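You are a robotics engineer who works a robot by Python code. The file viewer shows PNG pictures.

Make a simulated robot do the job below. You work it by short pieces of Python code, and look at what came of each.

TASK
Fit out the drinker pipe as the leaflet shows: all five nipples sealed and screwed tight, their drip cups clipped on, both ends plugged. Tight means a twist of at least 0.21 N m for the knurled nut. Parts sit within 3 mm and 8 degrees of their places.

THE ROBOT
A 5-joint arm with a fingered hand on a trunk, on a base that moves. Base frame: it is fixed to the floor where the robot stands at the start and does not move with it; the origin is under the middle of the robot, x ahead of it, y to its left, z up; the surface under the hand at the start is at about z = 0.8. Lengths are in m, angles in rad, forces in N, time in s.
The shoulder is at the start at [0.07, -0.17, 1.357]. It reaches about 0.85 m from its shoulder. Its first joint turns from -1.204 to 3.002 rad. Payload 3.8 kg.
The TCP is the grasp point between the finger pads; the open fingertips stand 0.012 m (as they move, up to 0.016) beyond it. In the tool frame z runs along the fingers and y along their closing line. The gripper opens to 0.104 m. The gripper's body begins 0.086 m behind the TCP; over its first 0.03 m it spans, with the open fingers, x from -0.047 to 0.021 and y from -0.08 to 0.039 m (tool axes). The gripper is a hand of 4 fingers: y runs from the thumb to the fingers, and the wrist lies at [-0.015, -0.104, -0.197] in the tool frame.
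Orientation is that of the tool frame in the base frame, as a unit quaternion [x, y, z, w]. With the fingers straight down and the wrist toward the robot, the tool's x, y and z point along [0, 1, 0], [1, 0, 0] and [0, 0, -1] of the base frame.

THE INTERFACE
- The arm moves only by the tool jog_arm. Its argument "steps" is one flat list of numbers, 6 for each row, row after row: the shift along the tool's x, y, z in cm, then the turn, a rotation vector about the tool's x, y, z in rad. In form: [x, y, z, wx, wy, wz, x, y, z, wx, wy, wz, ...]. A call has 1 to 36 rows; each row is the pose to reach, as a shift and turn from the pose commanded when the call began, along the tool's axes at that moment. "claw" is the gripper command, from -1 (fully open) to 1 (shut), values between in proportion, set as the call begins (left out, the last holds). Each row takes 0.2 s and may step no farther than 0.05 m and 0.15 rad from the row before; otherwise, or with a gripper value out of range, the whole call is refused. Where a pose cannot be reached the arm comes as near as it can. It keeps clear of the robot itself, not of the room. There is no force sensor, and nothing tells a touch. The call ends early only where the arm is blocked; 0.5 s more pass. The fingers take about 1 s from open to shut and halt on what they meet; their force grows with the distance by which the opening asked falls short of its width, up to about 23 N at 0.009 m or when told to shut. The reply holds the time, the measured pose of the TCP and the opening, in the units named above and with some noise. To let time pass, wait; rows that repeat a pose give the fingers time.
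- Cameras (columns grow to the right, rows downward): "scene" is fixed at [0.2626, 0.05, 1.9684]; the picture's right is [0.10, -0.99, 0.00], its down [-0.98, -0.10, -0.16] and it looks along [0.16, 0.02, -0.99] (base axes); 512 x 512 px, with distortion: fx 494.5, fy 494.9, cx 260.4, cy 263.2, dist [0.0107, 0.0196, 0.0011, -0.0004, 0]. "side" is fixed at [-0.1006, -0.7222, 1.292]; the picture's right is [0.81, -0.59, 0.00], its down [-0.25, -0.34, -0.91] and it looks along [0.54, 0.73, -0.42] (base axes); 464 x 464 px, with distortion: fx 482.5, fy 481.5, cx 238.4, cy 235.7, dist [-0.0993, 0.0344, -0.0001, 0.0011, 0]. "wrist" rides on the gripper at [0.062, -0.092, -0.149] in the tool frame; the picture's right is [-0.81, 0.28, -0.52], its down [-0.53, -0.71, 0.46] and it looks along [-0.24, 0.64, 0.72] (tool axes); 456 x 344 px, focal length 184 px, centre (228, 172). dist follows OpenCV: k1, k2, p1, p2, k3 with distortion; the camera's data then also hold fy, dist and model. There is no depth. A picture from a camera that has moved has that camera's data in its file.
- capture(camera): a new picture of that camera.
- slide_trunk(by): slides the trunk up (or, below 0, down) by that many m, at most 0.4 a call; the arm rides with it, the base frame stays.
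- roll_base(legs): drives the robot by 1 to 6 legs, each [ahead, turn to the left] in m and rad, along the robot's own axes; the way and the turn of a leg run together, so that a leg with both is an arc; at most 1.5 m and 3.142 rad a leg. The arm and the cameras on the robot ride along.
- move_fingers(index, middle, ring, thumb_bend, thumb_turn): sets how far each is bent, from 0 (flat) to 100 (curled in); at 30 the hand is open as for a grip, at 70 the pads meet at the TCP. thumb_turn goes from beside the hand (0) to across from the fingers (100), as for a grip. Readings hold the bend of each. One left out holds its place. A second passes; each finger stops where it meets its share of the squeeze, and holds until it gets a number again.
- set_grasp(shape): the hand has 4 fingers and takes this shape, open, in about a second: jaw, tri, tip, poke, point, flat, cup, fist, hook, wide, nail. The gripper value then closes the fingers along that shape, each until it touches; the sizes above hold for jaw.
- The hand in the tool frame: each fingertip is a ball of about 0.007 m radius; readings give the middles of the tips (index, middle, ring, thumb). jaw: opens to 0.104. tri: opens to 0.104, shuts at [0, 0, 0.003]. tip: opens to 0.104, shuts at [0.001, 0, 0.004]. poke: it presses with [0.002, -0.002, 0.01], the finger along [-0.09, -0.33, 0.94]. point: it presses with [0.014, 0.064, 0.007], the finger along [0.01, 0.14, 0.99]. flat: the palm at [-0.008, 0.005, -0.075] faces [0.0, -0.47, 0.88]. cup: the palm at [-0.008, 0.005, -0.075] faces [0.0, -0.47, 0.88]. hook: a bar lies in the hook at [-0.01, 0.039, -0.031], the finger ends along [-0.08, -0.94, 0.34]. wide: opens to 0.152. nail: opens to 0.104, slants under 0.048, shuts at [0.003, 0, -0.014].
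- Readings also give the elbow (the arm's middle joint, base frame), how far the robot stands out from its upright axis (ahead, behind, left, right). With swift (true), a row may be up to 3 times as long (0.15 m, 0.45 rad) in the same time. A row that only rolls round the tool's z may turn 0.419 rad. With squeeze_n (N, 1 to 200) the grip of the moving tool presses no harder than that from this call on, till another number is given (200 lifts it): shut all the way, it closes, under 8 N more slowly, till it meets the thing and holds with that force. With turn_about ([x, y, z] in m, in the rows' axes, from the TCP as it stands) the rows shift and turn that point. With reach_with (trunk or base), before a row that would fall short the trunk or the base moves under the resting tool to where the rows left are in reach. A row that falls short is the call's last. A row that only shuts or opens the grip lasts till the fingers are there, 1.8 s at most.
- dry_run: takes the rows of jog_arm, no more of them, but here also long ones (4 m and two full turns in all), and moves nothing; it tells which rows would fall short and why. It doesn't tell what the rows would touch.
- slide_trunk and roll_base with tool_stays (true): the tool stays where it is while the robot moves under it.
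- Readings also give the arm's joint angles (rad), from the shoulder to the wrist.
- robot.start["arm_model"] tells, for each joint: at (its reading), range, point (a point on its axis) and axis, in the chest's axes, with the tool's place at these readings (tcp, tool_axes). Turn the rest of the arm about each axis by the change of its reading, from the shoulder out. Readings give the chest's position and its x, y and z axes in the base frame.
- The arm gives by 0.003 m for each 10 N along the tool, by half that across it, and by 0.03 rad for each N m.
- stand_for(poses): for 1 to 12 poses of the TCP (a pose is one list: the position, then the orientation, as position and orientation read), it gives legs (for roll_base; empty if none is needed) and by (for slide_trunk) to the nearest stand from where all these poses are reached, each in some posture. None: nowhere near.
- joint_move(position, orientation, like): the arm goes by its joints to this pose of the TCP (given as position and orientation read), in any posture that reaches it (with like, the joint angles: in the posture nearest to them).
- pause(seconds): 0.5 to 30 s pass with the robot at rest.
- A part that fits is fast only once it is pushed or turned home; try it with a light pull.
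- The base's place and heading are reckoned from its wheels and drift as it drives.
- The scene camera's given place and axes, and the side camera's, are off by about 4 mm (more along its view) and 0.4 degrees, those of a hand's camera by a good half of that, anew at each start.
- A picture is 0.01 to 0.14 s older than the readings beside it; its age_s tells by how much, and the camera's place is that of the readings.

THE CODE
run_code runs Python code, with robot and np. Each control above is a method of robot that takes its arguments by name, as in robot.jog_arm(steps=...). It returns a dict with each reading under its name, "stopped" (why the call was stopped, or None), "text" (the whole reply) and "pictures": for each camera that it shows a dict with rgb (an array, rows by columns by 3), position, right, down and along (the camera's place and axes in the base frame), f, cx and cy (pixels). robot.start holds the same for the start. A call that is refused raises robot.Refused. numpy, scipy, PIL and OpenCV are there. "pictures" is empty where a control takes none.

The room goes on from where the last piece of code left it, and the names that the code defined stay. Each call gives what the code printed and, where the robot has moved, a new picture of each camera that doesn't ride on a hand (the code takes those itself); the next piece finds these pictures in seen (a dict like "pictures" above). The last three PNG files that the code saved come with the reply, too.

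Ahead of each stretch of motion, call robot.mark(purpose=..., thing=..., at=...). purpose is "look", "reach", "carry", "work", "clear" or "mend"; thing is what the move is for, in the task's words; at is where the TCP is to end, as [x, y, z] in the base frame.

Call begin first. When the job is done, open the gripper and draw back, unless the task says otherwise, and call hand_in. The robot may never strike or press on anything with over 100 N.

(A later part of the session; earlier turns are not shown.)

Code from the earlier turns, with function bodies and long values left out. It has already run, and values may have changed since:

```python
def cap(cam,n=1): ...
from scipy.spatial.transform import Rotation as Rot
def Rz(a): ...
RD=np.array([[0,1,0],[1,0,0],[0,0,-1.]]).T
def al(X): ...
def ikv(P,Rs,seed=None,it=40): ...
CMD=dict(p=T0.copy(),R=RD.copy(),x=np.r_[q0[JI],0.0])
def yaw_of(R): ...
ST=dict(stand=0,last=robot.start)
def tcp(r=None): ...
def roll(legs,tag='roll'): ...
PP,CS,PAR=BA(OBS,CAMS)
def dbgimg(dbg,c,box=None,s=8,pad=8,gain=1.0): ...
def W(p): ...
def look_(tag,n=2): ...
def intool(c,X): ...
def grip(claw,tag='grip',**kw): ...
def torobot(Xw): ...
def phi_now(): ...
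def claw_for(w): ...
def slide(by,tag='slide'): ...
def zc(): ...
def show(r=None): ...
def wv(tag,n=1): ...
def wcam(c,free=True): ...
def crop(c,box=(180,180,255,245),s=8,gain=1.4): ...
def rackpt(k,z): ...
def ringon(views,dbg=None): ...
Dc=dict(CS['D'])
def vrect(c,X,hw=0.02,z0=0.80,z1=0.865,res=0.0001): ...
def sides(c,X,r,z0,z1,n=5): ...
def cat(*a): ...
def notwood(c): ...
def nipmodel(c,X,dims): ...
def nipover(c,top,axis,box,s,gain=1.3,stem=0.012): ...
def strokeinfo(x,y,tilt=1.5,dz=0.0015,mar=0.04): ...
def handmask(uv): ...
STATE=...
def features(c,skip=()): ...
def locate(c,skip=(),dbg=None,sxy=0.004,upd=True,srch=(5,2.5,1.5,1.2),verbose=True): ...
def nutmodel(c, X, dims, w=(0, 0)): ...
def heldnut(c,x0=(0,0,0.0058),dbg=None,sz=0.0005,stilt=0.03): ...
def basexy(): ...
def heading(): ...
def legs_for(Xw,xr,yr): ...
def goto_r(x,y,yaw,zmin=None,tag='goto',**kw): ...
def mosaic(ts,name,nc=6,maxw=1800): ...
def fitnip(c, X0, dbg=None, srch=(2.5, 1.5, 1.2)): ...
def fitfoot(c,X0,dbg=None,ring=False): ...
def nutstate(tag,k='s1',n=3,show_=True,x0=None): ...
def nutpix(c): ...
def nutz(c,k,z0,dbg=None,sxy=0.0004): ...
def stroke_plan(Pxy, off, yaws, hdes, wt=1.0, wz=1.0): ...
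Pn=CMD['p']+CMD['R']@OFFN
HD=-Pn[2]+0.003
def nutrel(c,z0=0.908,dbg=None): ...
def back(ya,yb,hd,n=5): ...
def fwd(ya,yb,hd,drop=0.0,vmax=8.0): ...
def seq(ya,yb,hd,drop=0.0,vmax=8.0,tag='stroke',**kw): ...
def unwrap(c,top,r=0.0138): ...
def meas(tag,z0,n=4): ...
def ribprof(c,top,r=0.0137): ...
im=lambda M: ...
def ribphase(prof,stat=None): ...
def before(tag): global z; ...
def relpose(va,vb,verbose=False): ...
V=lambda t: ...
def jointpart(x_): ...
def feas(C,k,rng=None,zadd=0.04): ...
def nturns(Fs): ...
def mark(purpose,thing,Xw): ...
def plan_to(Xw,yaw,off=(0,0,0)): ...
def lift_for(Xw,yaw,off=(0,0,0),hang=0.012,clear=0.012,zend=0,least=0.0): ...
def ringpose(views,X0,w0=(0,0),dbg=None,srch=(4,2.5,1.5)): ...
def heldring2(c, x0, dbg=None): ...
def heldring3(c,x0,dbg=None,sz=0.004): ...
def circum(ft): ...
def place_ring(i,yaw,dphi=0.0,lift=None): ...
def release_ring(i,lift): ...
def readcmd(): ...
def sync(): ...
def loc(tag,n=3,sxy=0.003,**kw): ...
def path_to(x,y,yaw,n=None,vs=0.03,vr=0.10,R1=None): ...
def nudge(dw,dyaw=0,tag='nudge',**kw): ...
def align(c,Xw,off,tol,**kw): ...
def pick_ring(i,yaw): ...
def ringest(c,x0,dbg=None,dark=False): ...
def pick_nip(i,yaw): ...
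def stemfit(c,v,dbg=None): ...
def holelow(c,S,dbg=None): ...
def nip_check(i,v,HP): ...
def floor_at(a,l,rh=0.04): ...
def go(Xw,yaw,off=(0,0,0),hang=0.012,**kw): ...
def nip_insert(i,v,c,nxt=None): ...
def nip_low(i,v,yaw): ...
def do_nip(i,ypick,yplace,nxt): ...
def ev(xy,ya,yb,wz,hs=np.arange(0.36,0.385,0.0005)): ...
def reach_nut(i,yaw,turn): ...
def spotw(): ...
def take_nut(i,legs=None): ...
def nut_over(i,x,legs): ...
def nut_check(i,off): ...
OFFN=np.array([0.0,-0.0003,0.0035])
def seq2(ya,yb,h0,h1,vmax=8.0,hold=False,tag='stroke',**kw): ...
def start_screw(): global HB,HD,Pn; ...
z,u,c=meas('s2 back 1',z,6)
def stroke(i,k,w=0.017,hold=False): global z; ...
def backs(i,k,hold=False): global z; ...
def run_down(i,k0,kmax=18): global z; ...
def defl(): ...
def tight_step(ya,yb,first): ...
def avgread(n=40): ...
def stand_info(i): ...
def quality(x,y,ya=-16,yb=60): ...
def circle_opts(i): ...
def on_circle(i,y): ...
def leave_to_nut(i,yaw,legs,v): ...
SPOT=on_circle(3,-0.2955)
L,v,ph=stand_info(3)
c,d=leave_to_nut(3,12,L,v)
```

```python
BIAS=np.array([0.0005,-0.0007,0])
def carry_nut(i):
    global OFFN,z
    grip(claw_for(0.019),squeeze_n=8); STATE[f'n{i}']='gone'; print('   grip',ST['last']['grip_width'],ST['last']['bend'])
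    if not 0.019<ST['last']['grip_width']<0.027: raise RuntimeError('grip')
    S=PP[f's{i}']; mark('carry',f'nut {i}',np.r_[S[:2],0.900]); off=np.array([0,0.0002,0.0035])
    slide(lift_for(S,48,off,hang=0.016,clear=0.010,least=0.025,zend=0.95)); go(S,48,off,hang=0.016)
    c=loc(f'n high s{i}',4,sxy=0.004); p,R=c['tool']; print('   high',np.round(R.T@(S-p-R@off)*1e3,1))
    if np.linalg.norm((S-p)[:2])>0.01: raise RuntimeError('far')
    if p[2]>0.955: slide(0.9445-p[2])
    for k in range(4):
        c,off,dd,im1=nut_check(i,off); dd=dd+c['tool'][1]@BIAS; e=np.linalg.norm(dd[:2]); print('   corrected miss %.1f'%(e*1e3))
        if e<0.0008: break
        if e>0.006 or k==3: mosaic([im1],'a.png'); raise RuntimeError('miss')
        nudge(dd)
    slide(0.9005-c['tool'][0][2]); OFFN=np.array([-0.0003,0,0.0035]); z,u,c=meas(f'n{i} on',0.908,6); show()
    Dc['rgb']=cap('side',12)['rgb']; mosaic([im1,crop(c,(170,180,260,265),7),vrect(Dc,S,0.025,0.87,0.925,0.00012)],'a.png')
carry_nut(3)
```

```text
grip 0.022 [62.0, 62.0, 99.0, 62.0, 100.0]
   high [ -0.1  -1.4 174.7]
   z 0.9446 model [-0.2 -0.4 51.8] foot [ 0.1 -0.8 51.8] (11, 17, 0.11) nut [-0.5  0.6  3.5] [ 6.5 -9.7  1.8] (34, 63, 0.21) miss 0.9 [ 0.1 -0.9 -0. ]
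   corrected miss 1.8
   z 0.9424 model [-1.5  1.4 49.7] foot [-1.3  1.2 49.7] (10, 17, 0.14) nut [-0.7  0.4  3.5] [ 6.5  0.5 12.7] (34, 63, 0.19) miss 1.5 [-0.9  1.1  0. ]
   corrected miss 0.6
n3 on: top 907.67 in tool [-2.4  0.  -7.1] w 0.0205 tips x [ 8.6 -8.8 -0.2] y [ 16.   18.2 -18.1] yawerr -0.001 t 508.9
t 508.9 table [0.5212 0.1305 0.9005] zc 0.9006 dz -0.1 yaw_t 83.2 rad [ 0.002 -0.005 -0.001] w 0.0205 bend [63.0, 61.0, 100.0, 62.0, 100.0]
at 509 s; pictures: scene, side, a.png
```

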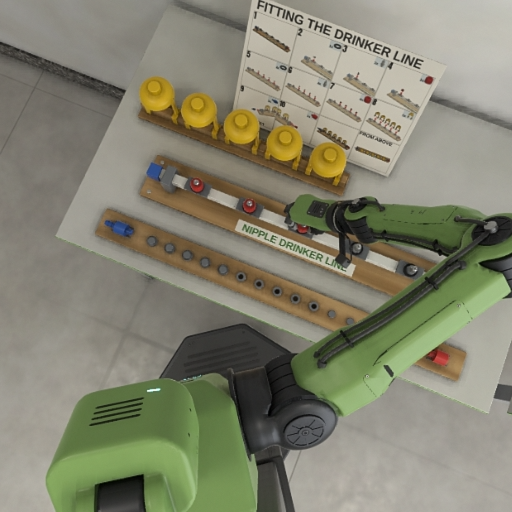

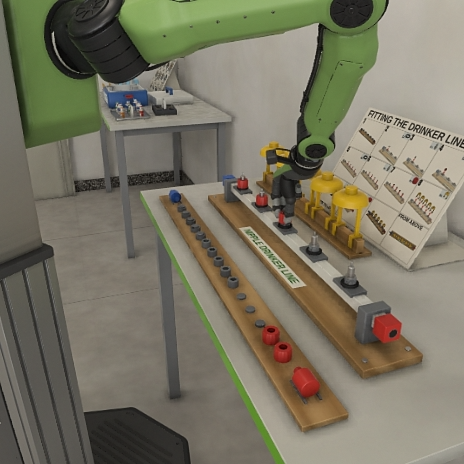

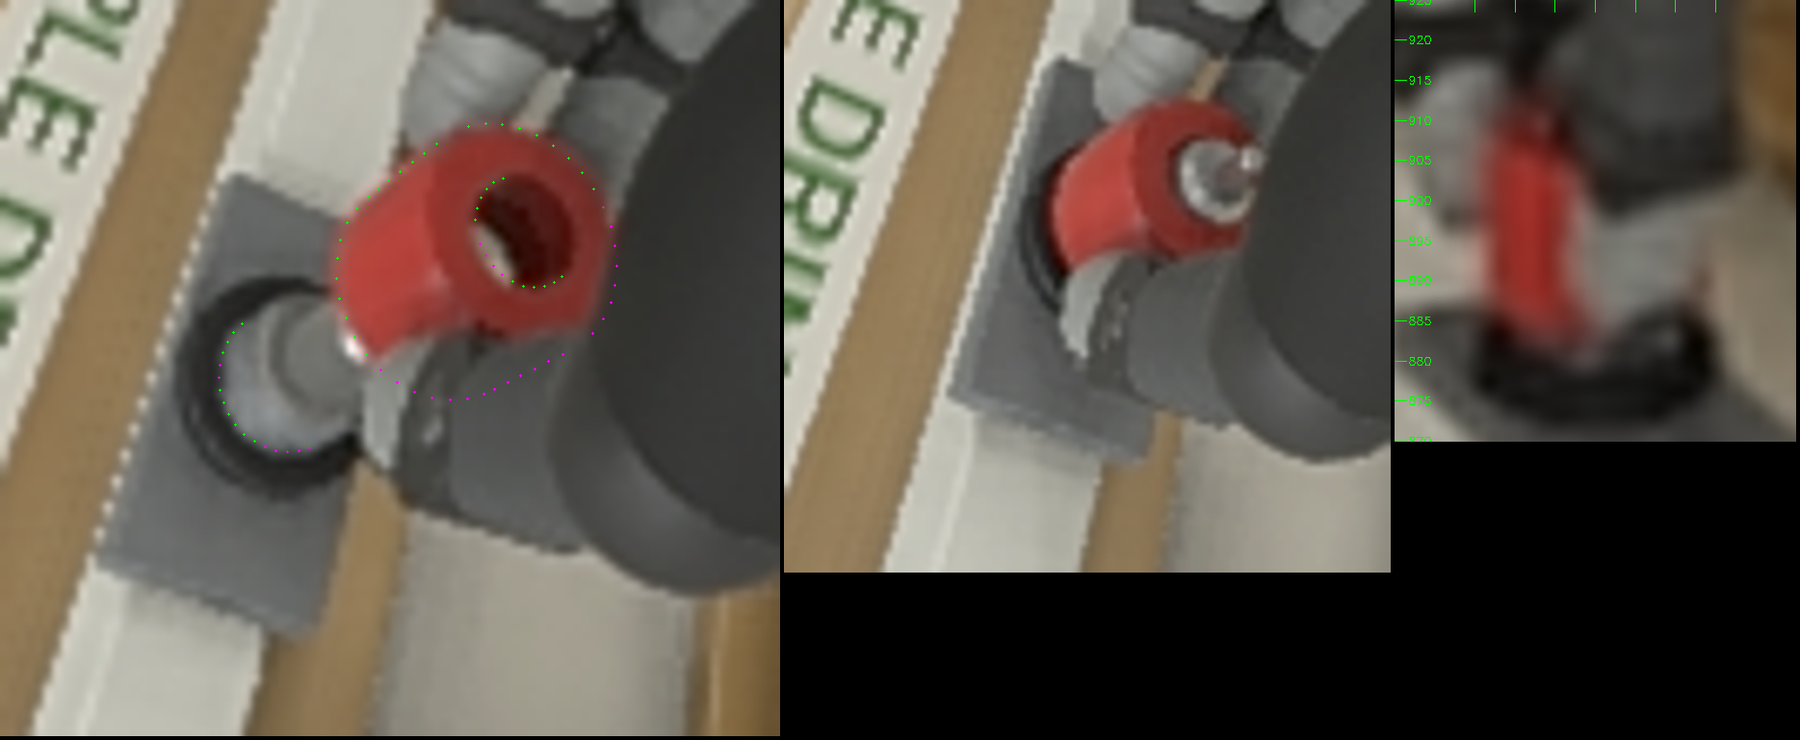

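```python
def start_screw(axis=None):
    global Pn,HD,HB
    sync(); Pn=CMD['p']+CMD['R']@(OFFN if axis is None else np.r_[axis[:2],OFFN[2]]); HD=-Pn[2]; ys=np.linspace(-16,60,14); sc=[]; hs=HD+np.arange(-0.004,0.0041,0.0005)
    for hd in hs:
        o,X,m,t,e=stroke_plan(Pn,OFFN,ys,hd+0*ys,1.0,0.6); sc.append(max(t.max(),1.5*np.abs(e).max()))
    HB=hs[int(np.argmin(sc))]; print('Pn',np.round(Pn,4),'HD %.4f HB %.4f'%(HD,HB),'tilt %.1f'%min(sc),'margin %.2f'%m.min(),'yaw %.1f'%np.degrees(yaw_of(CMD['R'])))
def backs(i,k,hold=False,yb=60):
    global z
    seq2(-16,yb,HB+0.0005,HB,hold=hold,tag='back',claw=claw_for(0.034),squeeze_n=200); c=look_(f's{i} b{k}',6); z,X_,sd,q=nutrel(c,z); return z,intool(c,X_),c
def screw(i,k0,k1,zstop=0.9028):
    global z
    for k in range(k0,k1+1):
        zb,v,c=backs(i,k-1,hold=(k==2)); print('back %.2f'%(zb*1e3),np.round(v*1e3,1),end=' | ')
        if k==4: slide(-0.005)
        za,wd,f=stroke(i,k,hold=True); b=ST['last']['bend']; stall=(b[0]-b[1]>=4) or abs(defl())>2.5
        print(k,'end %.2f w %.4f'%(za*1e3,wd),'defl %.1f'%defl(),b,'STALL' if stall else '',ST['last']['time'])
        if (stall and zb<0.904) or zb<zstop: return k
    return k
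start_screw(np.array([-0.0012,0.0003])); mark('work','nut 3',np.r_[PP['s3'][:2],0.8955])
seq2(48,-16,HD,HD+0.001); z,u,c=meas('s3 stroke 1',z,6)
k=screw(3,2,6)
```

```text
Pn [ 0.3887 -0.2957 -0.3679] HD 0.3679 HB 0.3674 tilt 3.2 margin 0.05 yaw 48.0
s3 stroke 1: top 906.60 in tool [-1.2  0.8 -7.1] w 0.0211 tips x [ 8.9 -9.7  1. ] y [ 16.7  17.7 -17.6] yawerr 0.005 t 511.6
back 907.50 [-2.6  1.6 -6. ] | 2 end 906.40 w 0.0222 defl -0.5 [62.0, 61.0, 100.0, 62.0, 100.0]  519.7
back 906.74 [-3.   1.4 -5.5] | 3 end 905.84 w 0.0216 defl -1.3 [61.0, 62.0, 100.0, 62.0, 100.0]  526.7
back 906.65 [-2.7  0.9 -4.8] | 4 end 905.45 w 0.0218 defl -1.2 [62.0, 62.0, 100.0, 62.0, 100.0]  534.5
back 906.21 [-2.5  0.8 -9.6] | 5 end 905.05 w 0.0221 defl -0.4 [62.0, 61.0, 100.0, 61.0, 100.0]  541.3
back 905.88 [-2.4  1.2 -9.4] | 6 end 904.55 w 0.0219 defl -1.0 [61.0, 62.0, 100.0, 62.0, 100.0]  548.4
at 548 s; pictures: scene, side
```

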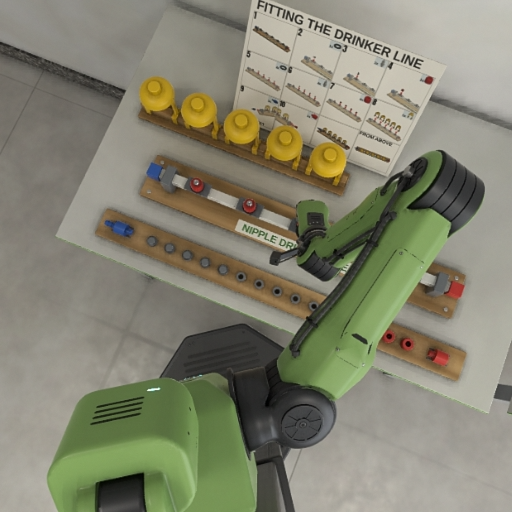

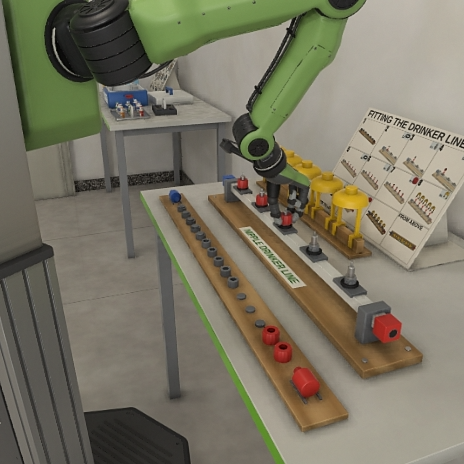

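```python
for t in ['s2 b3','s2 b8','s2 st8','s2 b12','s2 st12','s3 b3','s3 st4','s3 b4','s3 st5','s3 b5','s3 st6']:
    v=V(t); c=locate(wcam(v),upd=False,verbose=False,sxy=0.005,srch=(6,3,1.5,1.2)); S=PP[t[:2]]; zz,X_,sd,q=nutrel(c,0.906)
    print(t,'saddle',np.round(intool(c,S)*1e3,1)[:2],'nutrel',np.round(intool(c,X_)*1e3,1),'z %.2f'%(zz*1e3),'tcp z %.1f'%(c['tool'][0][2]*1e3))
```

```text
s2 b3 saddle [0.4 0.5] nutrel [-1.3  0.2 -3.9] z 906.68 tcp z 902.7
s2 b8 saddle [0.  0.6] nutrel [-1.1  0.5 -8.6] z 905.29 tcp z 896.7
s2 st8 saddle [-0.7  0.2] nutrel [-0.6  0.1 -9.4] z 905.34 tcp z 896.0
s2 b12 saddle [-0.3  0.9] nutrel [-1.4  0.3 -7.4] z 904.18 tcp z 896.8
s2 st12 saddle [-0.7  0.2] nutrel [-1.   0.5 -7.9] z 904.13 tcp z 896.3
s3 b3 saddle [-1.3  1.6] nutrel [-2.9  1.2 -4.2] z 906.61 tcp z 902.3
s3 st4 saddle [-0.7  1.6] nutrel [-1.4  2.4 -8.7] z 905.33 tcp z 896.6
s3 b4 saddle [-1.1  1.2] nutrel [ -2.3   0.4 -10.3] z 906.40 tcp z 896.0
s3 st5 saddle [-0.3  1.1] nutrel [-1.3  2.1 -8.6] z 904.98 tcp z 896.4
s3 b5 saddle [-1.3  1.8] nutrel [-2.7  1.7 -8.6] z 905.79 tcp z 897.1
s3 st6 saddle [-0.   1.3] nutrel [-0.8  2.5 -8.3] z 904.51 tcp z 896.2
at 548 s; pictures: none, as the robot has not moved
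```

```python
k=screw(3,7,15,0.9027)
```

```text
back 905.16 [-2.7  0.9 -8.3] | 7 end 904.25 w 0.0210 defl -0.8 [62.0, 61.0, 100.0, 62.0, 100.0]  555.1
back 905.18 [-2.5  0.8 -8.4] | 8 end 903.90 w 0.0213 defl -1.9 [63.0, 61.0, 100.0, 61.0, 100.0]  562.3
back 904.49 [-2.9  0.8 -7.6] | 9 end 903.26 w 0.0217 defl -1.8 [62.0, 62.0, 100.0, 61.0, 100.0]  569.3
back 904.05 [-2.5  1.  -7.4] | 10 end 902.82 w 0.0203 defl -0.9 [62.0, 61.0, 100.0, 63.0, 100.0]  576.1
back 903.64 [-2.2  1.9 -6.9] | 11 end 902.38 w 0.0214 defl -0.6 [62.0, 61.0, 100.0, 61.0, 100.0]  582.8
back 903.22 [-2.3  1.1 -6.6] | 12 end 901.69 w 0.0210 defl -0.3 [61.0, 62.0, 100.0, 62.0, 100.0]  589.5
back 902.68 [-2.4  1.3 -6.1] | 13 end 901.45 w 0.0224 defl -0.1 [62.0, 62.0, 100.0, 61.0, 100.0]  596.5
at 596 s; pictures: scene, side
```

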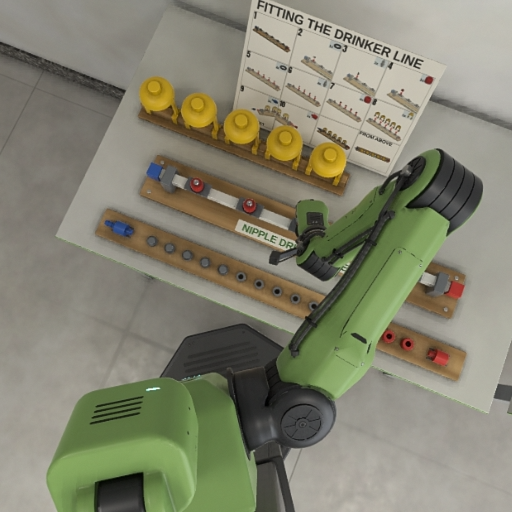

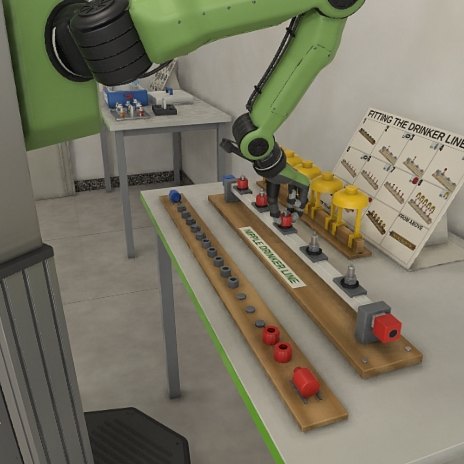

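```python
k=screw(3,14,16,0.90)
```

```text
back 902.46 [-2.5  1.5 -5.7] | 14 end 901.34 w 0.0219 defl -1.3 [63.0, 61.0, 100.0, 61.0, 100.0]  603.2
back 902.14 [-1.9  0.6 -5.4] | 15 end 900.75 w 0.0213 defl 4.3 [62.0, 62.0, 100.0, 62.0, 100.0] STALL 609.8
at 610 s; pictures: scene, side
```

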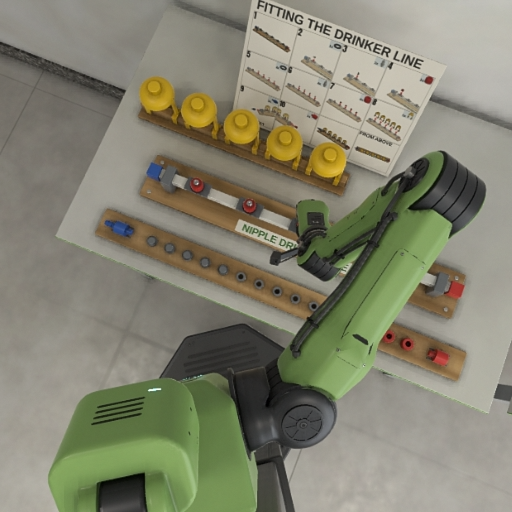

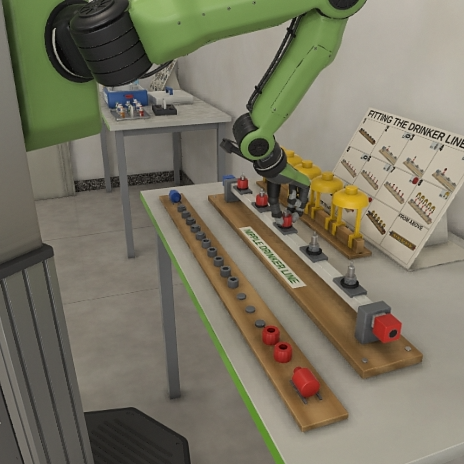

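```python
zb,v,c=backs(3,15,yb=45); print('back %.2f'%(zb*1e3))
d_=tight_step(45,10,True); c=look_('s3 t1',8); print('top %.2f'%(nutrel(c,z)[0]*1e3)); mosaic([crop(c,(180,180,260,255),8)],'a.png')
cl=locate(c,upd=False,sxy=0.005,srch=(6,3,1.5,1.2)); print('saddle in tool',np.round(intool(cl,PP['s3'])*1e3,1))
```

```text
back 901.71
   45->10 defl 4.1 x [ 9.1 -7.1 -3.1] y [ 17.1  20.8 -13.9] [63.0, 59.0, 100.0, 64.0, 100.0] 0.019 yawerr 0.014
top 907.77
locate [ 1.1 -1.1  0.4 -1.2 -3.3 -3.8] +- [0.1 0.1 0.2 1.3 1.3 0.8] (88, 126, 0.21) ['e1', 'e2', 'e3', 'e4', 'p1', 'p2', 'p3', 'p4']
saddle in tool [-3.   3.5  3.2]
at 615 s; pictures: scene, side, a.png
```

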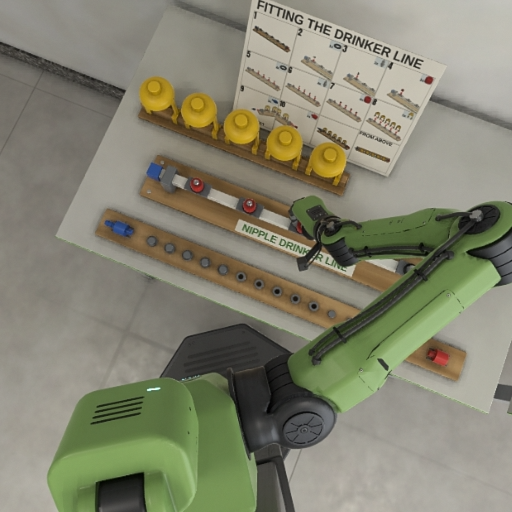

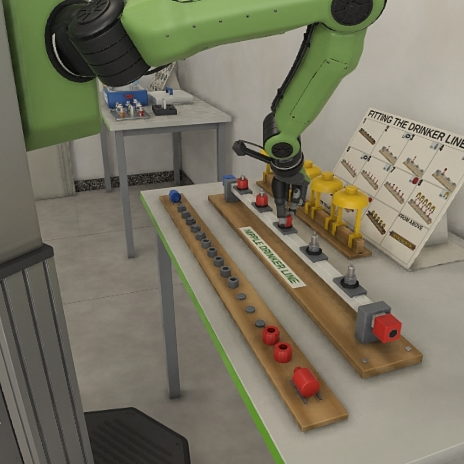

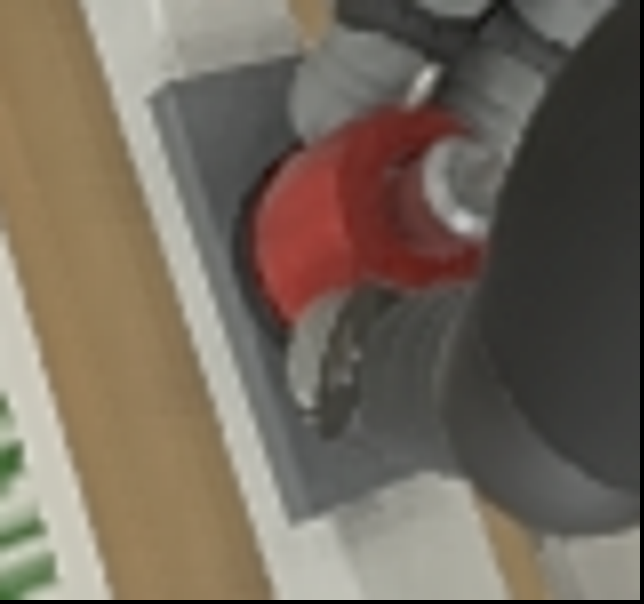

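```python
def release_nut(i,tag):
    va=V(tag); grip(claw_for(0.039)); c=look_(f's{i} released',8); r=relpose(V(f's{i} released'),va)
    print('spring-back',np.round(r[0],1),'torque ~%.2f'%(-r[0][5]/30),'top %.2f'%(nutrel(c,0.902)[0]*1e3)); return -r[0][5]/30
tq=release_nut(3,'s3 t1'); STATE['s3']=3
circle_opts(4); L,v,ph=stand_info(4)
```

```text
spring-back [  3.6  -2.    0.   -2.1   8.5 -12.4] torque ~0.41 top 901.13
radius 0.5101
  0.361 -0.360 [6.059 0.003 0.027]
  0.371 -0.350 [4.749 0.001 0.047]
  0.380 -0.340 [4.001 0.001 0.059]
  0.389 -0.330 [4.454 0.002 0.071]
  0.397 -0.320 [4.54  0.002 0.091]
  0.405 -0.310 [4.185 0.001 0.118]
  0.413 -0.300 [4.408 0.001 0.143]
  0.420 -0.290 [5.833 0.003 0.137]
  0.426 -0.280 [7.62  0.004 0.112]
  0.433 -0.270 [9 0 0]
base [0.0337 0.1448] legs [[ 0.    -0.28 ]
 [ 0.024  0.   ]] phi 19 nut at [ 0.202 -0.385] -20:0.754/0.77 -15:0.659/0.48 -10:0.611/0.35 -5:0.585/0.28 0:0.568/0.23 5:0.556/0.19 10:0.547/0.15 15:0.539/0.12 20:0.532/0.09 25:0.527/0.07 30:0.521/0.04
at 616 s; pictures: scene, side
```

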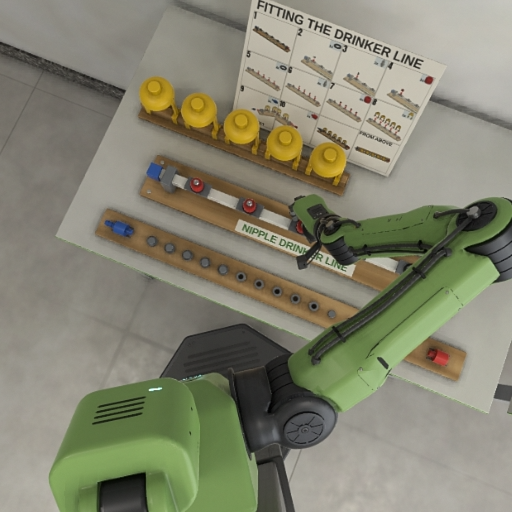

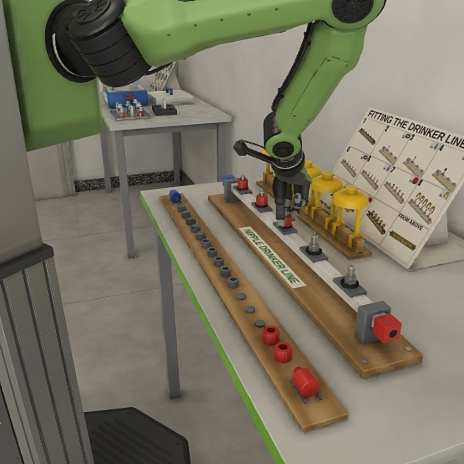

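```python
SPOT=(0.393,-0.299); L,v,ph=stand_info(4)
c,d=leave_to_nut(4,20,L,v)
mosaic([dbgimg(d,d[0][0],(180,180,260,250),8,gain=1.3)],'a.png')
```

```text
base [0.0337 0.1448] legs [[ 0.    -0.272]
 [ 0.02   0.   ]] phi 19 nut at [ 0.202 -0.387] -20:0.749/0.76 -15:0.656/0.48 -10:0.610/0.35 -5:0.584/0.28 0:0.568/0.23 5:0.556/0.19 10:0.547/0.15 15:0.539/0.12 20:0.533/0.09 25:0.527/0.07 30:0.521/0.05
t 620.8 table [0.5218 0.0042 1.0364] zc 1.0378 dz -1.4 yaw_t 29.7 rad [-0.002 -0.001  0.002] w 0.0401 bend [55.0, 55.0, 95.0, 54.0, 100.0]
   nut vs model [ 0.1 -0.   0. ] 6.5
   off 0.6 mm [-0.4  0.1 33.1]
   nut in tool [ 0.5 -0.4 -5.3] fit [ -1.3   0.9   6.6 -11.9   7.5] (48, 63, 0.11)
t 624.1 table [ 0.3743 -0.1458  0.8249] zc 0.8267 dz -1.8 yaw_t 39.5 rad [-0.001 -0.002  0.001] w 0.0404 bend [54.0, 55.0, 95.0, 54.0, 100.0]
at 624 s; pictures: scene, side, a.png
```

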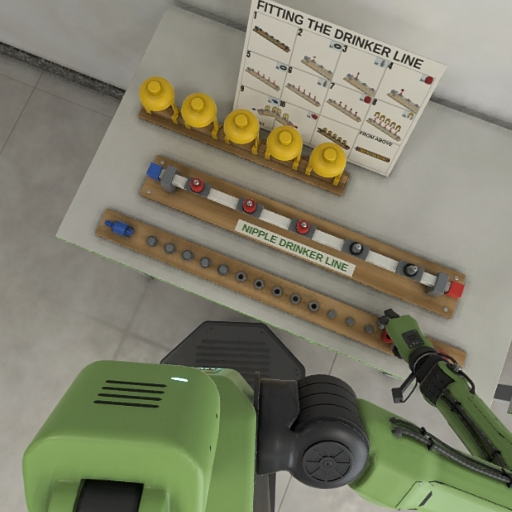

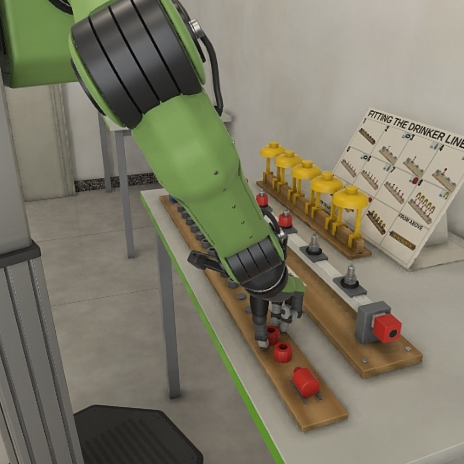

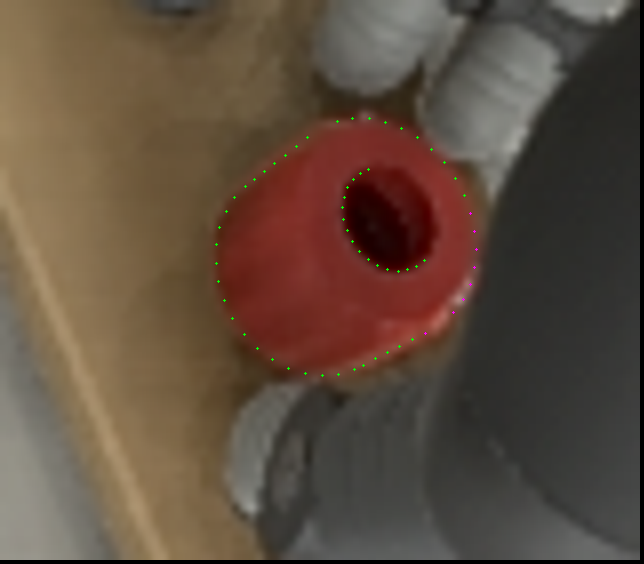

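```python
carry_nut(4)
cl=locate(wcam(V('n4 on')),upd=False,verbose=False); ax=intool(cl,PP['s4']); print('saddle in tool',np.round(ax*1e3,1))
```

```text
grip 0.0228 [62.0, 62.0, 98.0, 61.0, 100.0]
   high [  0.   -0.1 123.1]
   z 0.9454 model [-0.9  0.5 52.6] foot [-1.5  0.4 52.6] (13, 17, 0.2) nut [ 0.9 -0.7  3.5] [ 6.5  5.5 11.2] (35, 63, 0.21) miss 2.6 [-2.3  1.2  0. ]
   corrected miss 1.9
   z 0.9453 model [ 1.1  0.2 52.5] foot [ 0.7  0.2 52.5] (13, 17, 0.08) nut [ 1.  -0.8  3.5] [ 6.6  4.2 12.6] (35, 63, 0.2) miss 1.2 [-0.4  1.1  0. ]
   corrected miss 0.4
n4 on: top 908.49 in tool [ 1.2 -1.1 -7.7] w 0.0226 tips x [ 8.3 -8.4  0.9] y [ 16.7  15.6 -19. ] yawerr 0.001 t 631.7
t 631.7 table [0.5252 0.0006 0.9012] zc 0.9007 dz 0.5 yaw_t 67.5 rad [-0.003 -0.003  0.001] w 0.0226 bend [63.0, 63.0, 100.0, 61.0, 100.0]
saddle in tool [ 0.9 -0.6  9.9]
at 632 s; pictures: scene, side, a.png
```

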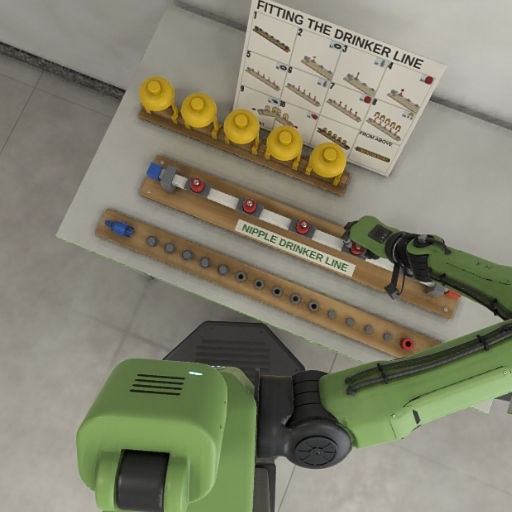

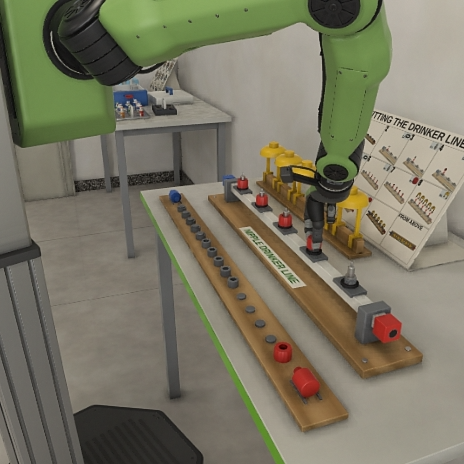

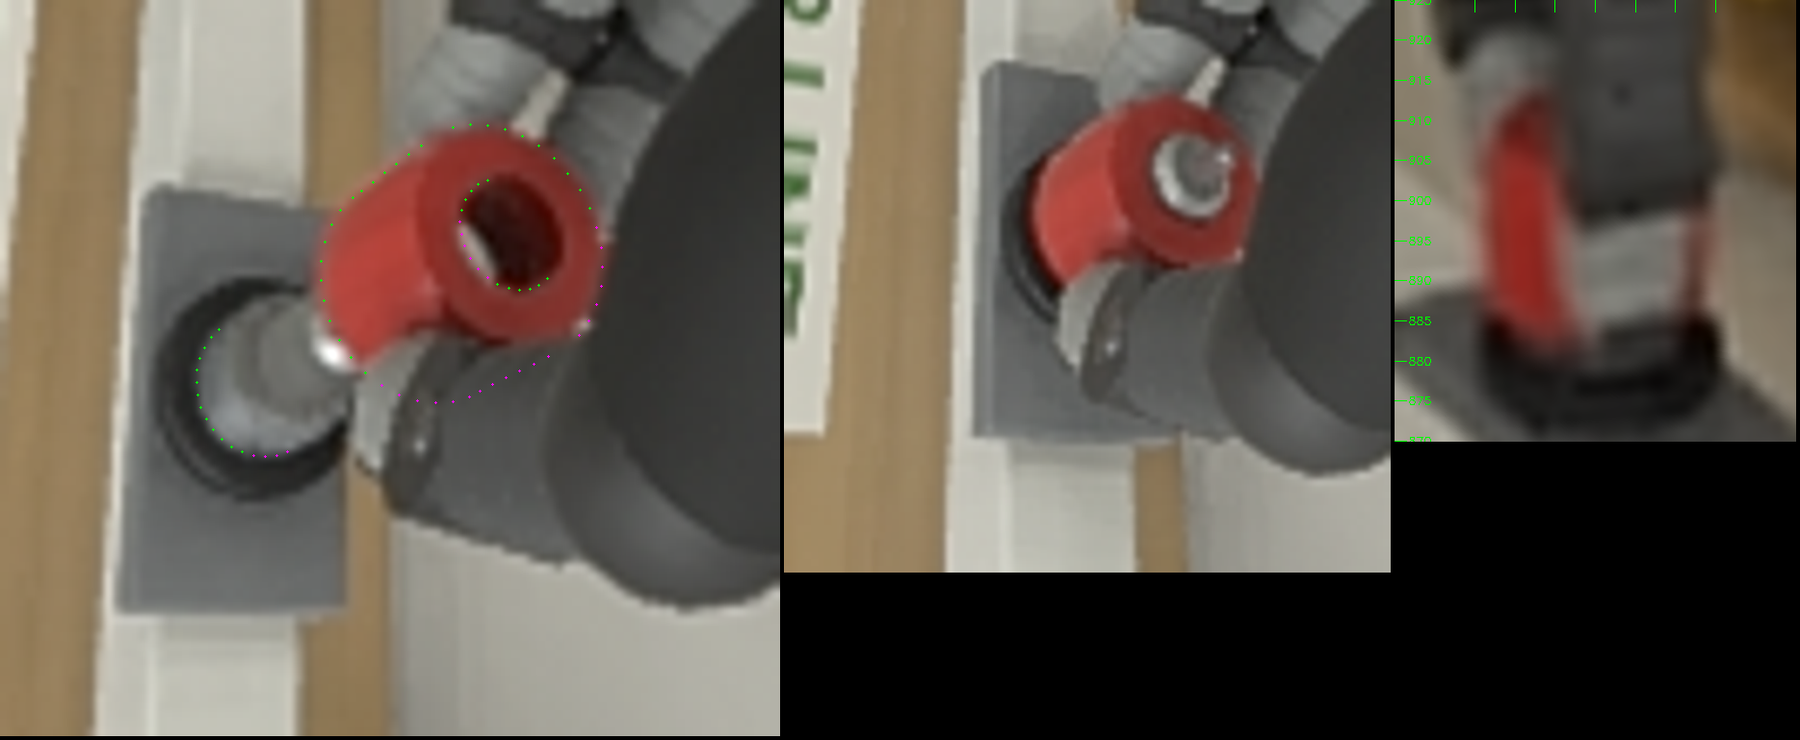

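```python
start_screw(np.array([0.0007,-0.0005])); mark('work','nut 4',np.r_[PP['s4'][:2],0.8955])
seq2(48,-16,HD,HD+0.001); z,u,c=meas('s4 stroke 1',z,6)
k=screw(4,2,4)
if z<0.9075: k=screw(4,5,16,0.90)
```

```text
Pn [ 0.3911 -0.3007 -0.3676] HD 0.3676 HB 0.3686 tilt 3.5 margin 0.06 yaw 48.0
s4 stroke 1: top 907.96 in tool [ 0.7 -0.8 -8.3] w 0.0222 tips x [ 8.3 -7.9  0.8] y [ 16.7  16.7 -18.5] yawerr -0.001 t 634.3
back 908.16 [-1.3 -0.2 -7.8] | 2 end 907.24 w 0.0210 defl 0.2 [62.0, 62.0, 100.0, 62.0, 100.0]  642.3
back 907.50 [-1.1 -0.2 -7.3] | 3 end 906.83 w 0.0217 defl 0.7 [62.0, 63.0, 100.0, 61.0, 100.0]  649.2
back 906.97 [-0.7  0.7 -6.8] | 4 end 906.47 w 0.0198 defl -1.6 [63.0, 62.0, 100.0, 62.0, 100.0]  657.0
back 906.51 [ -1.6   0.3 -11. ] | 5 end 906.18 w 0.0208 defl -0.2 [62.0, 62.0, 100.0, 62.0, 100.0]  663.7
back 906.09 [ -1.   -0.3 -10.9] | 6 end 905.80 w 0.0204 defl 0.1 [62.0, 63.0, 100.0, 61.0, 100.0]  670.5
back 905.32 [-1.2  0.3 -9.9] | 7 end 905.24 w 0.0214 defl 0.1 [63.0, 62.0, 100.0, 61.0, 100.0]  677.6
back 905.43 [ -1.5  -0.1 -10. ] | 8 end 904.81 w 0.0208 defl 0.4 [62.0, 63.0, 100.0, 61.0, 100.0]  684.7
back 904.69 [-0.8 -0.1 -9.5] | 9 end 904.26 w 0.0221 defl -0.2 [62.0, 63.0, 100.0, 61.0, 100.0]  692.2
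back 904.64 [-0.5 -0.3 -9.4] | 10 end 904.38 w 0.0220 defl -0.6 [64.0, 63.0, 100.0, 61.0, 100.0]  699.3
back 903.88 [-0.3  0.1 -8.5] | 11 end 903.78 w 0.0213 defl 0.7 [62.0, 62.0, 100.0, 61.0, 100.0]  706.3
back 903.69 [-0.9 -0.2 -8.3] | 12 end 903.20 w 0.0215 defl 0.2 [63.0, 64.0, 100.0, 60.0, 100.0]  713.6
back 903.07 [-1.1 -0.2 -7.7] | 13 end 902.79 w 0.0207 defl 0.6 [63.0, 62.0, 100.0, 62.0, 100.0]  720.4
back 903.10 [-0.1 -0.1 -8. ] | 14 end 902.40 w 0.0219 defl -0.1 [62.0, 63.0, 100.0, 61.0, 100.0]  727.2
back 902.48 [ 0.  -0.1 -6.9] | 15 end 901.74 w 0.0223 defl 3.6 [64.0, 63.0, 100.0, 62.0, 100.0] STALL 734.3
at 734 s; pictures: scene, side
```

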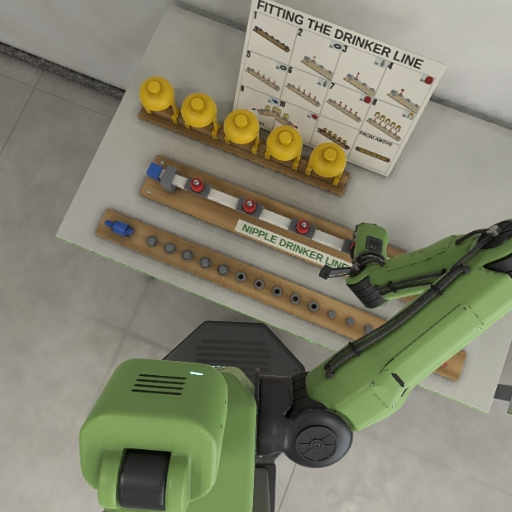

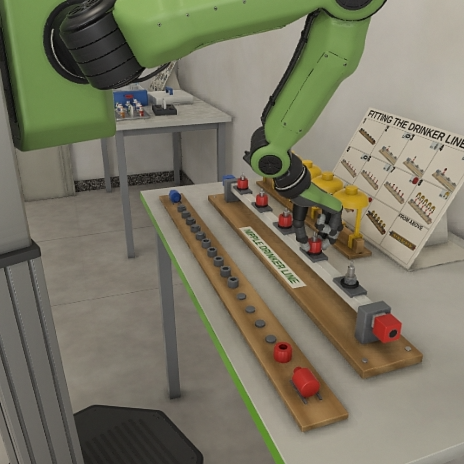

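```python
zb,v,c=backs(4,15,yb=45); print('back %.2f'%(zb*1e3))
d_=tight_step(45,10,True); c=look_('s4 t1',8); mosaic([crop(c,(180,180,260,255),8)],'a.png')
cl=locate(c,upd=False,sxy=0.005,srch=(6,3,1.5,1.2)); print('saddle in tool',np.round(intool(cl,PP['s4'])*1e3,1))
```

```text
back 902.62
   45->10 defl 0.7 x [10.1 -9.2 -0.3] y [ 14.2  17.9 -16.5] [65.0, 62.0, 100.0, 63.0, 100.0] 0.015 yawerr 0.009
locate [ 0.5  0.6  1.4 -0.5 -0.4  0.6] +- [0.2 0.1 0.2 1.1 1.5 1.1] (40, 54, 0.24) ['e2', 'e3', 'e4', 'e5', 'p5']
saddle in tool [-1.9 -0.4  3.1]
at 740 s; pictures: scene, side, a.png
```

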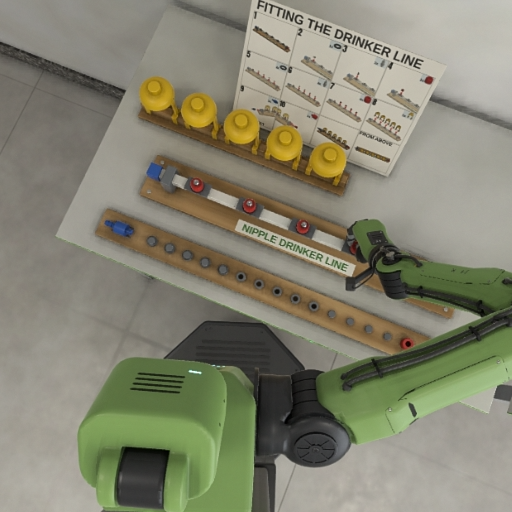

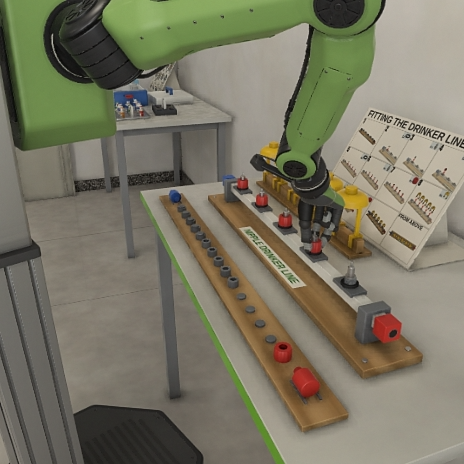

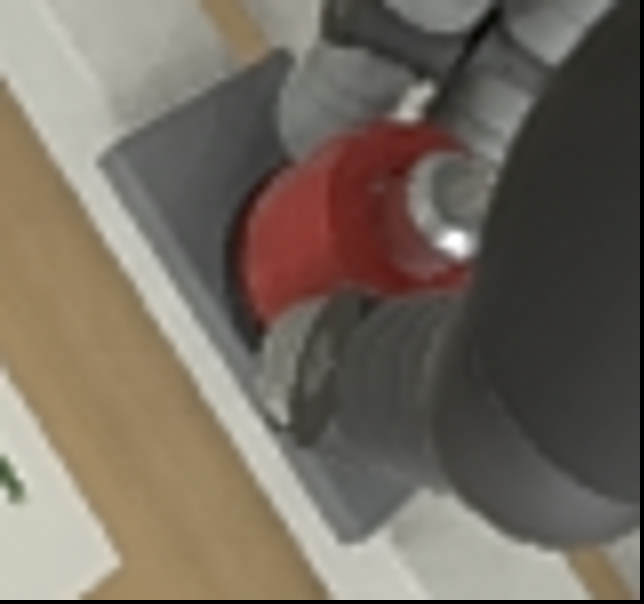

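```python
tq=release_nut(4,'s4 t1'); STATE['s4']=3
circle_opts(5); L,v,ph=stand_info(5)
```

```text
spring-back [  3.1  -0.3  -0.5  -2.    3.7 -14.2] torque ~0.47 top 902.28
radius 0.5469
  0.412 -0.360 [8.555 0.004 0.157]
  0.420 -0.350 [6.542 0.004 0.172]
  0.428 -0.340 [6.808 0.004 0.19 ]
  0.436 -0.330 [6.545 0.004 0.21 ]
  0.443 -0.320 [8.18  0.004 0.219]
  0.451 -0.310 [9 0 0]
  0.457 -0.300 [9 0 0]
  0.464 -0.290 [9 0 0]
  0.470 -0.280 [9 0 0]
  0.476 -0.270 [9 0 0]
base [0.0538 0.1521] legs [[ 0.    -0.298]
 [ 0.065  0.   ]] phi 2 nut at [ 0.239 -0.355] -20:0.791/0.43 -15:0.622/0.48 -10:0.558/0.34 -5:0.536/0.27 0:0.524/0.23 5:0.516/0.19 10:0.511/0.16 15:0.506/0.14 20:0.502/0.12 25:0.499/0.10 30:0.495/0.08 35:0.492/0.06 40:0.489/0.04
at 741 s; pictures: scene, side
```

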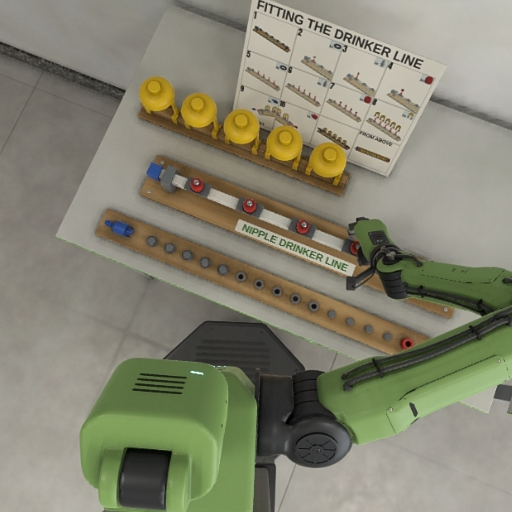

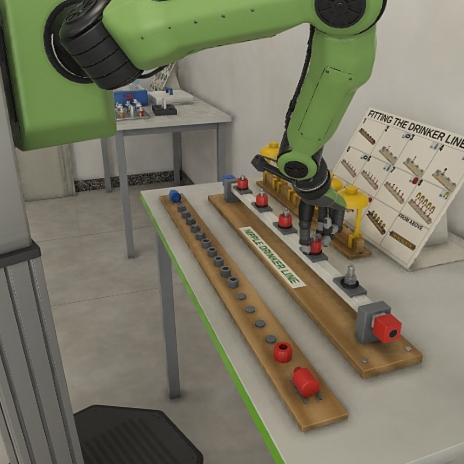

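```python
SPOT=(0.395,-0.303); L,v,ph=stand_info(5)
c,d=leave_to_nut(5,25,L,v)
mosaic([dbgimg(d,d[0][0],(180,180,260,250),8,gain=1.3)],'a.png')
```

```text
base [0.0538 0.1521] legs [[ 0.   -0.29]
 [ 0.06  0.  ]] phi 3 nut at [ 0.24  -0.358] -20:0.786/0.52 -15:0.612/0.46 -10:0.555/0.33 -5:0.534/0.27 0:0.523/0.23 5:0.516/0.19 10:0.511/0.17 15:0.506/0.14 20:0.502/0.12 25:0.499/0.10 30:0.496/0.08 35:0.492/0.06 40:0.489/0.04
t 745.4 table [ 0.5207 -0.125   1.0018] zc 1.0024 dz -0.6 yaw_t 12.9 rad [0.003 0.001 0.001] w 0.0406 bend [55.0, 55.0, 95.0, 55.0, 100.0]
   nut vs model [-0.  -0.1  0. ] 6.5
   off 2.3 mm [ 0.1 -2.5 32.7]
   nut in tool [-0.1 -0.2 -4.8] fit [ -1.3   0.4   6.4 -14.6   8.8] (55, 63, 0.1)
t 748.9 table [ 0.3726 -0.1913  0.8265] zc 0.8272 dz -0.7 yaw_t 27.8 rad [ 0.001 -0.002 -0.001] w 0.0406 bend [55.0, 55.0, 95.0, 54.0, 100.0]
at 749 s; pictures: scene, side, a.png
```

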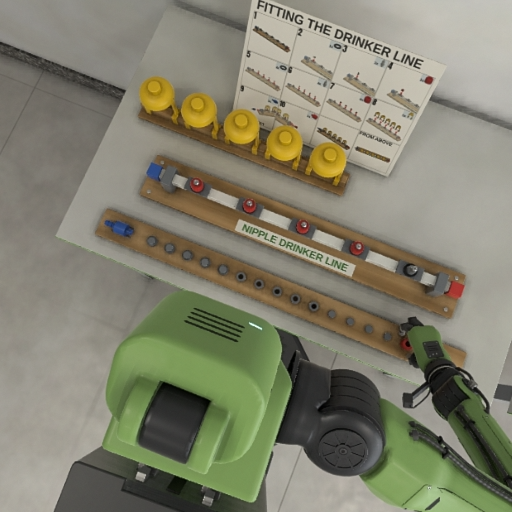

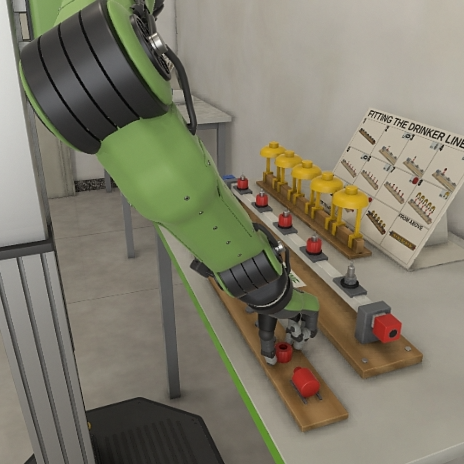

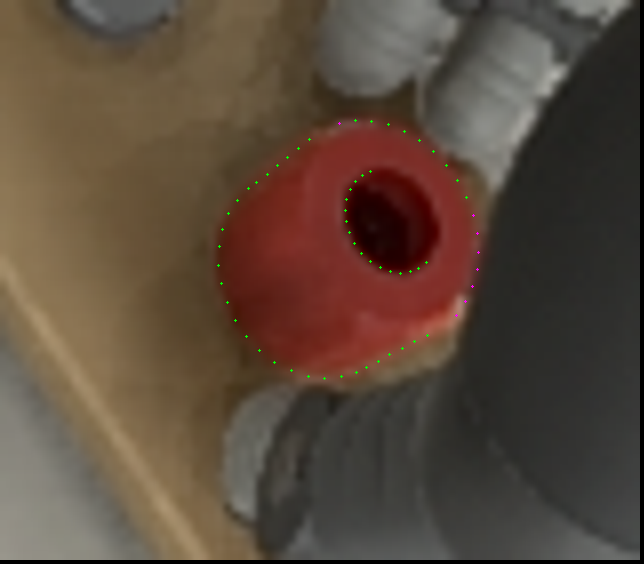

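```python
carry_nut(5)
cl=locate(wcam(V('n5 on')),upd=False,verbose=True); ax=intool(cl,PP['s5']); print('saddle in tool',np.round(ax*1e3,1))
```

```text
grip 0.0259 [62.0, 62.0, 98.0, 59.0, 100.0]
   high [ 1.6 -1.5 97.2]
   z 0.9451 model [ 0.8 -2.3 52.3] foot [ 0.7 -2.4 52.3] (11, 17, 0.08) nut [ 0.4 -1.3  3.5] [  6.5 -11.6  15.4] (35, 63, 0.22) miss 0.8 [ 0.1 -0.8 -0. ]
   corrected miss 1.6
   z 0.9433 model [ 0.5 -0.1 50.5] foot [ 0.4 -0.  50.5] (8, 17, 0.07) nut [ 0.5 -1.3  3.5] [ 6.6 20.7 10.9] (32, 63, 0.2) miss 1.4 [-0.3  1.4  0. ]
   corrected miss 0.7
n5 on: top 908.41 in tool [-0.2 -1.1 -7.7] w 0.0222 tips x [ 9.3 -9.4  0.3] y [ 16.2  16.1 -19. ] yawerr 0.000 t 757.1
t 757.1 table [ 0.5228 -0.1281  0.9012] zc 0.9005 dz 0.7 yaw_t 51.2 rad [ 0.001 -0.004  0.   ] w 0.0222 bend [63.0, 62.0, 100.0, 61.0, 100.0]
locate [ 0.3 -0.8  0.8 -2.9 -2.5 -0.2] +- [0.2 0.3 0.5 0.9 1.3 0.8] (140, 150, 0.1) ['e2', 'e3', 'e4', 'e5', 'p1', 'p2', 'p3', 'p4', 'p5']
saddle in tool [ 0.1 -1.2  8.7]
at 757 s; pictures: scene, side, a.png
```

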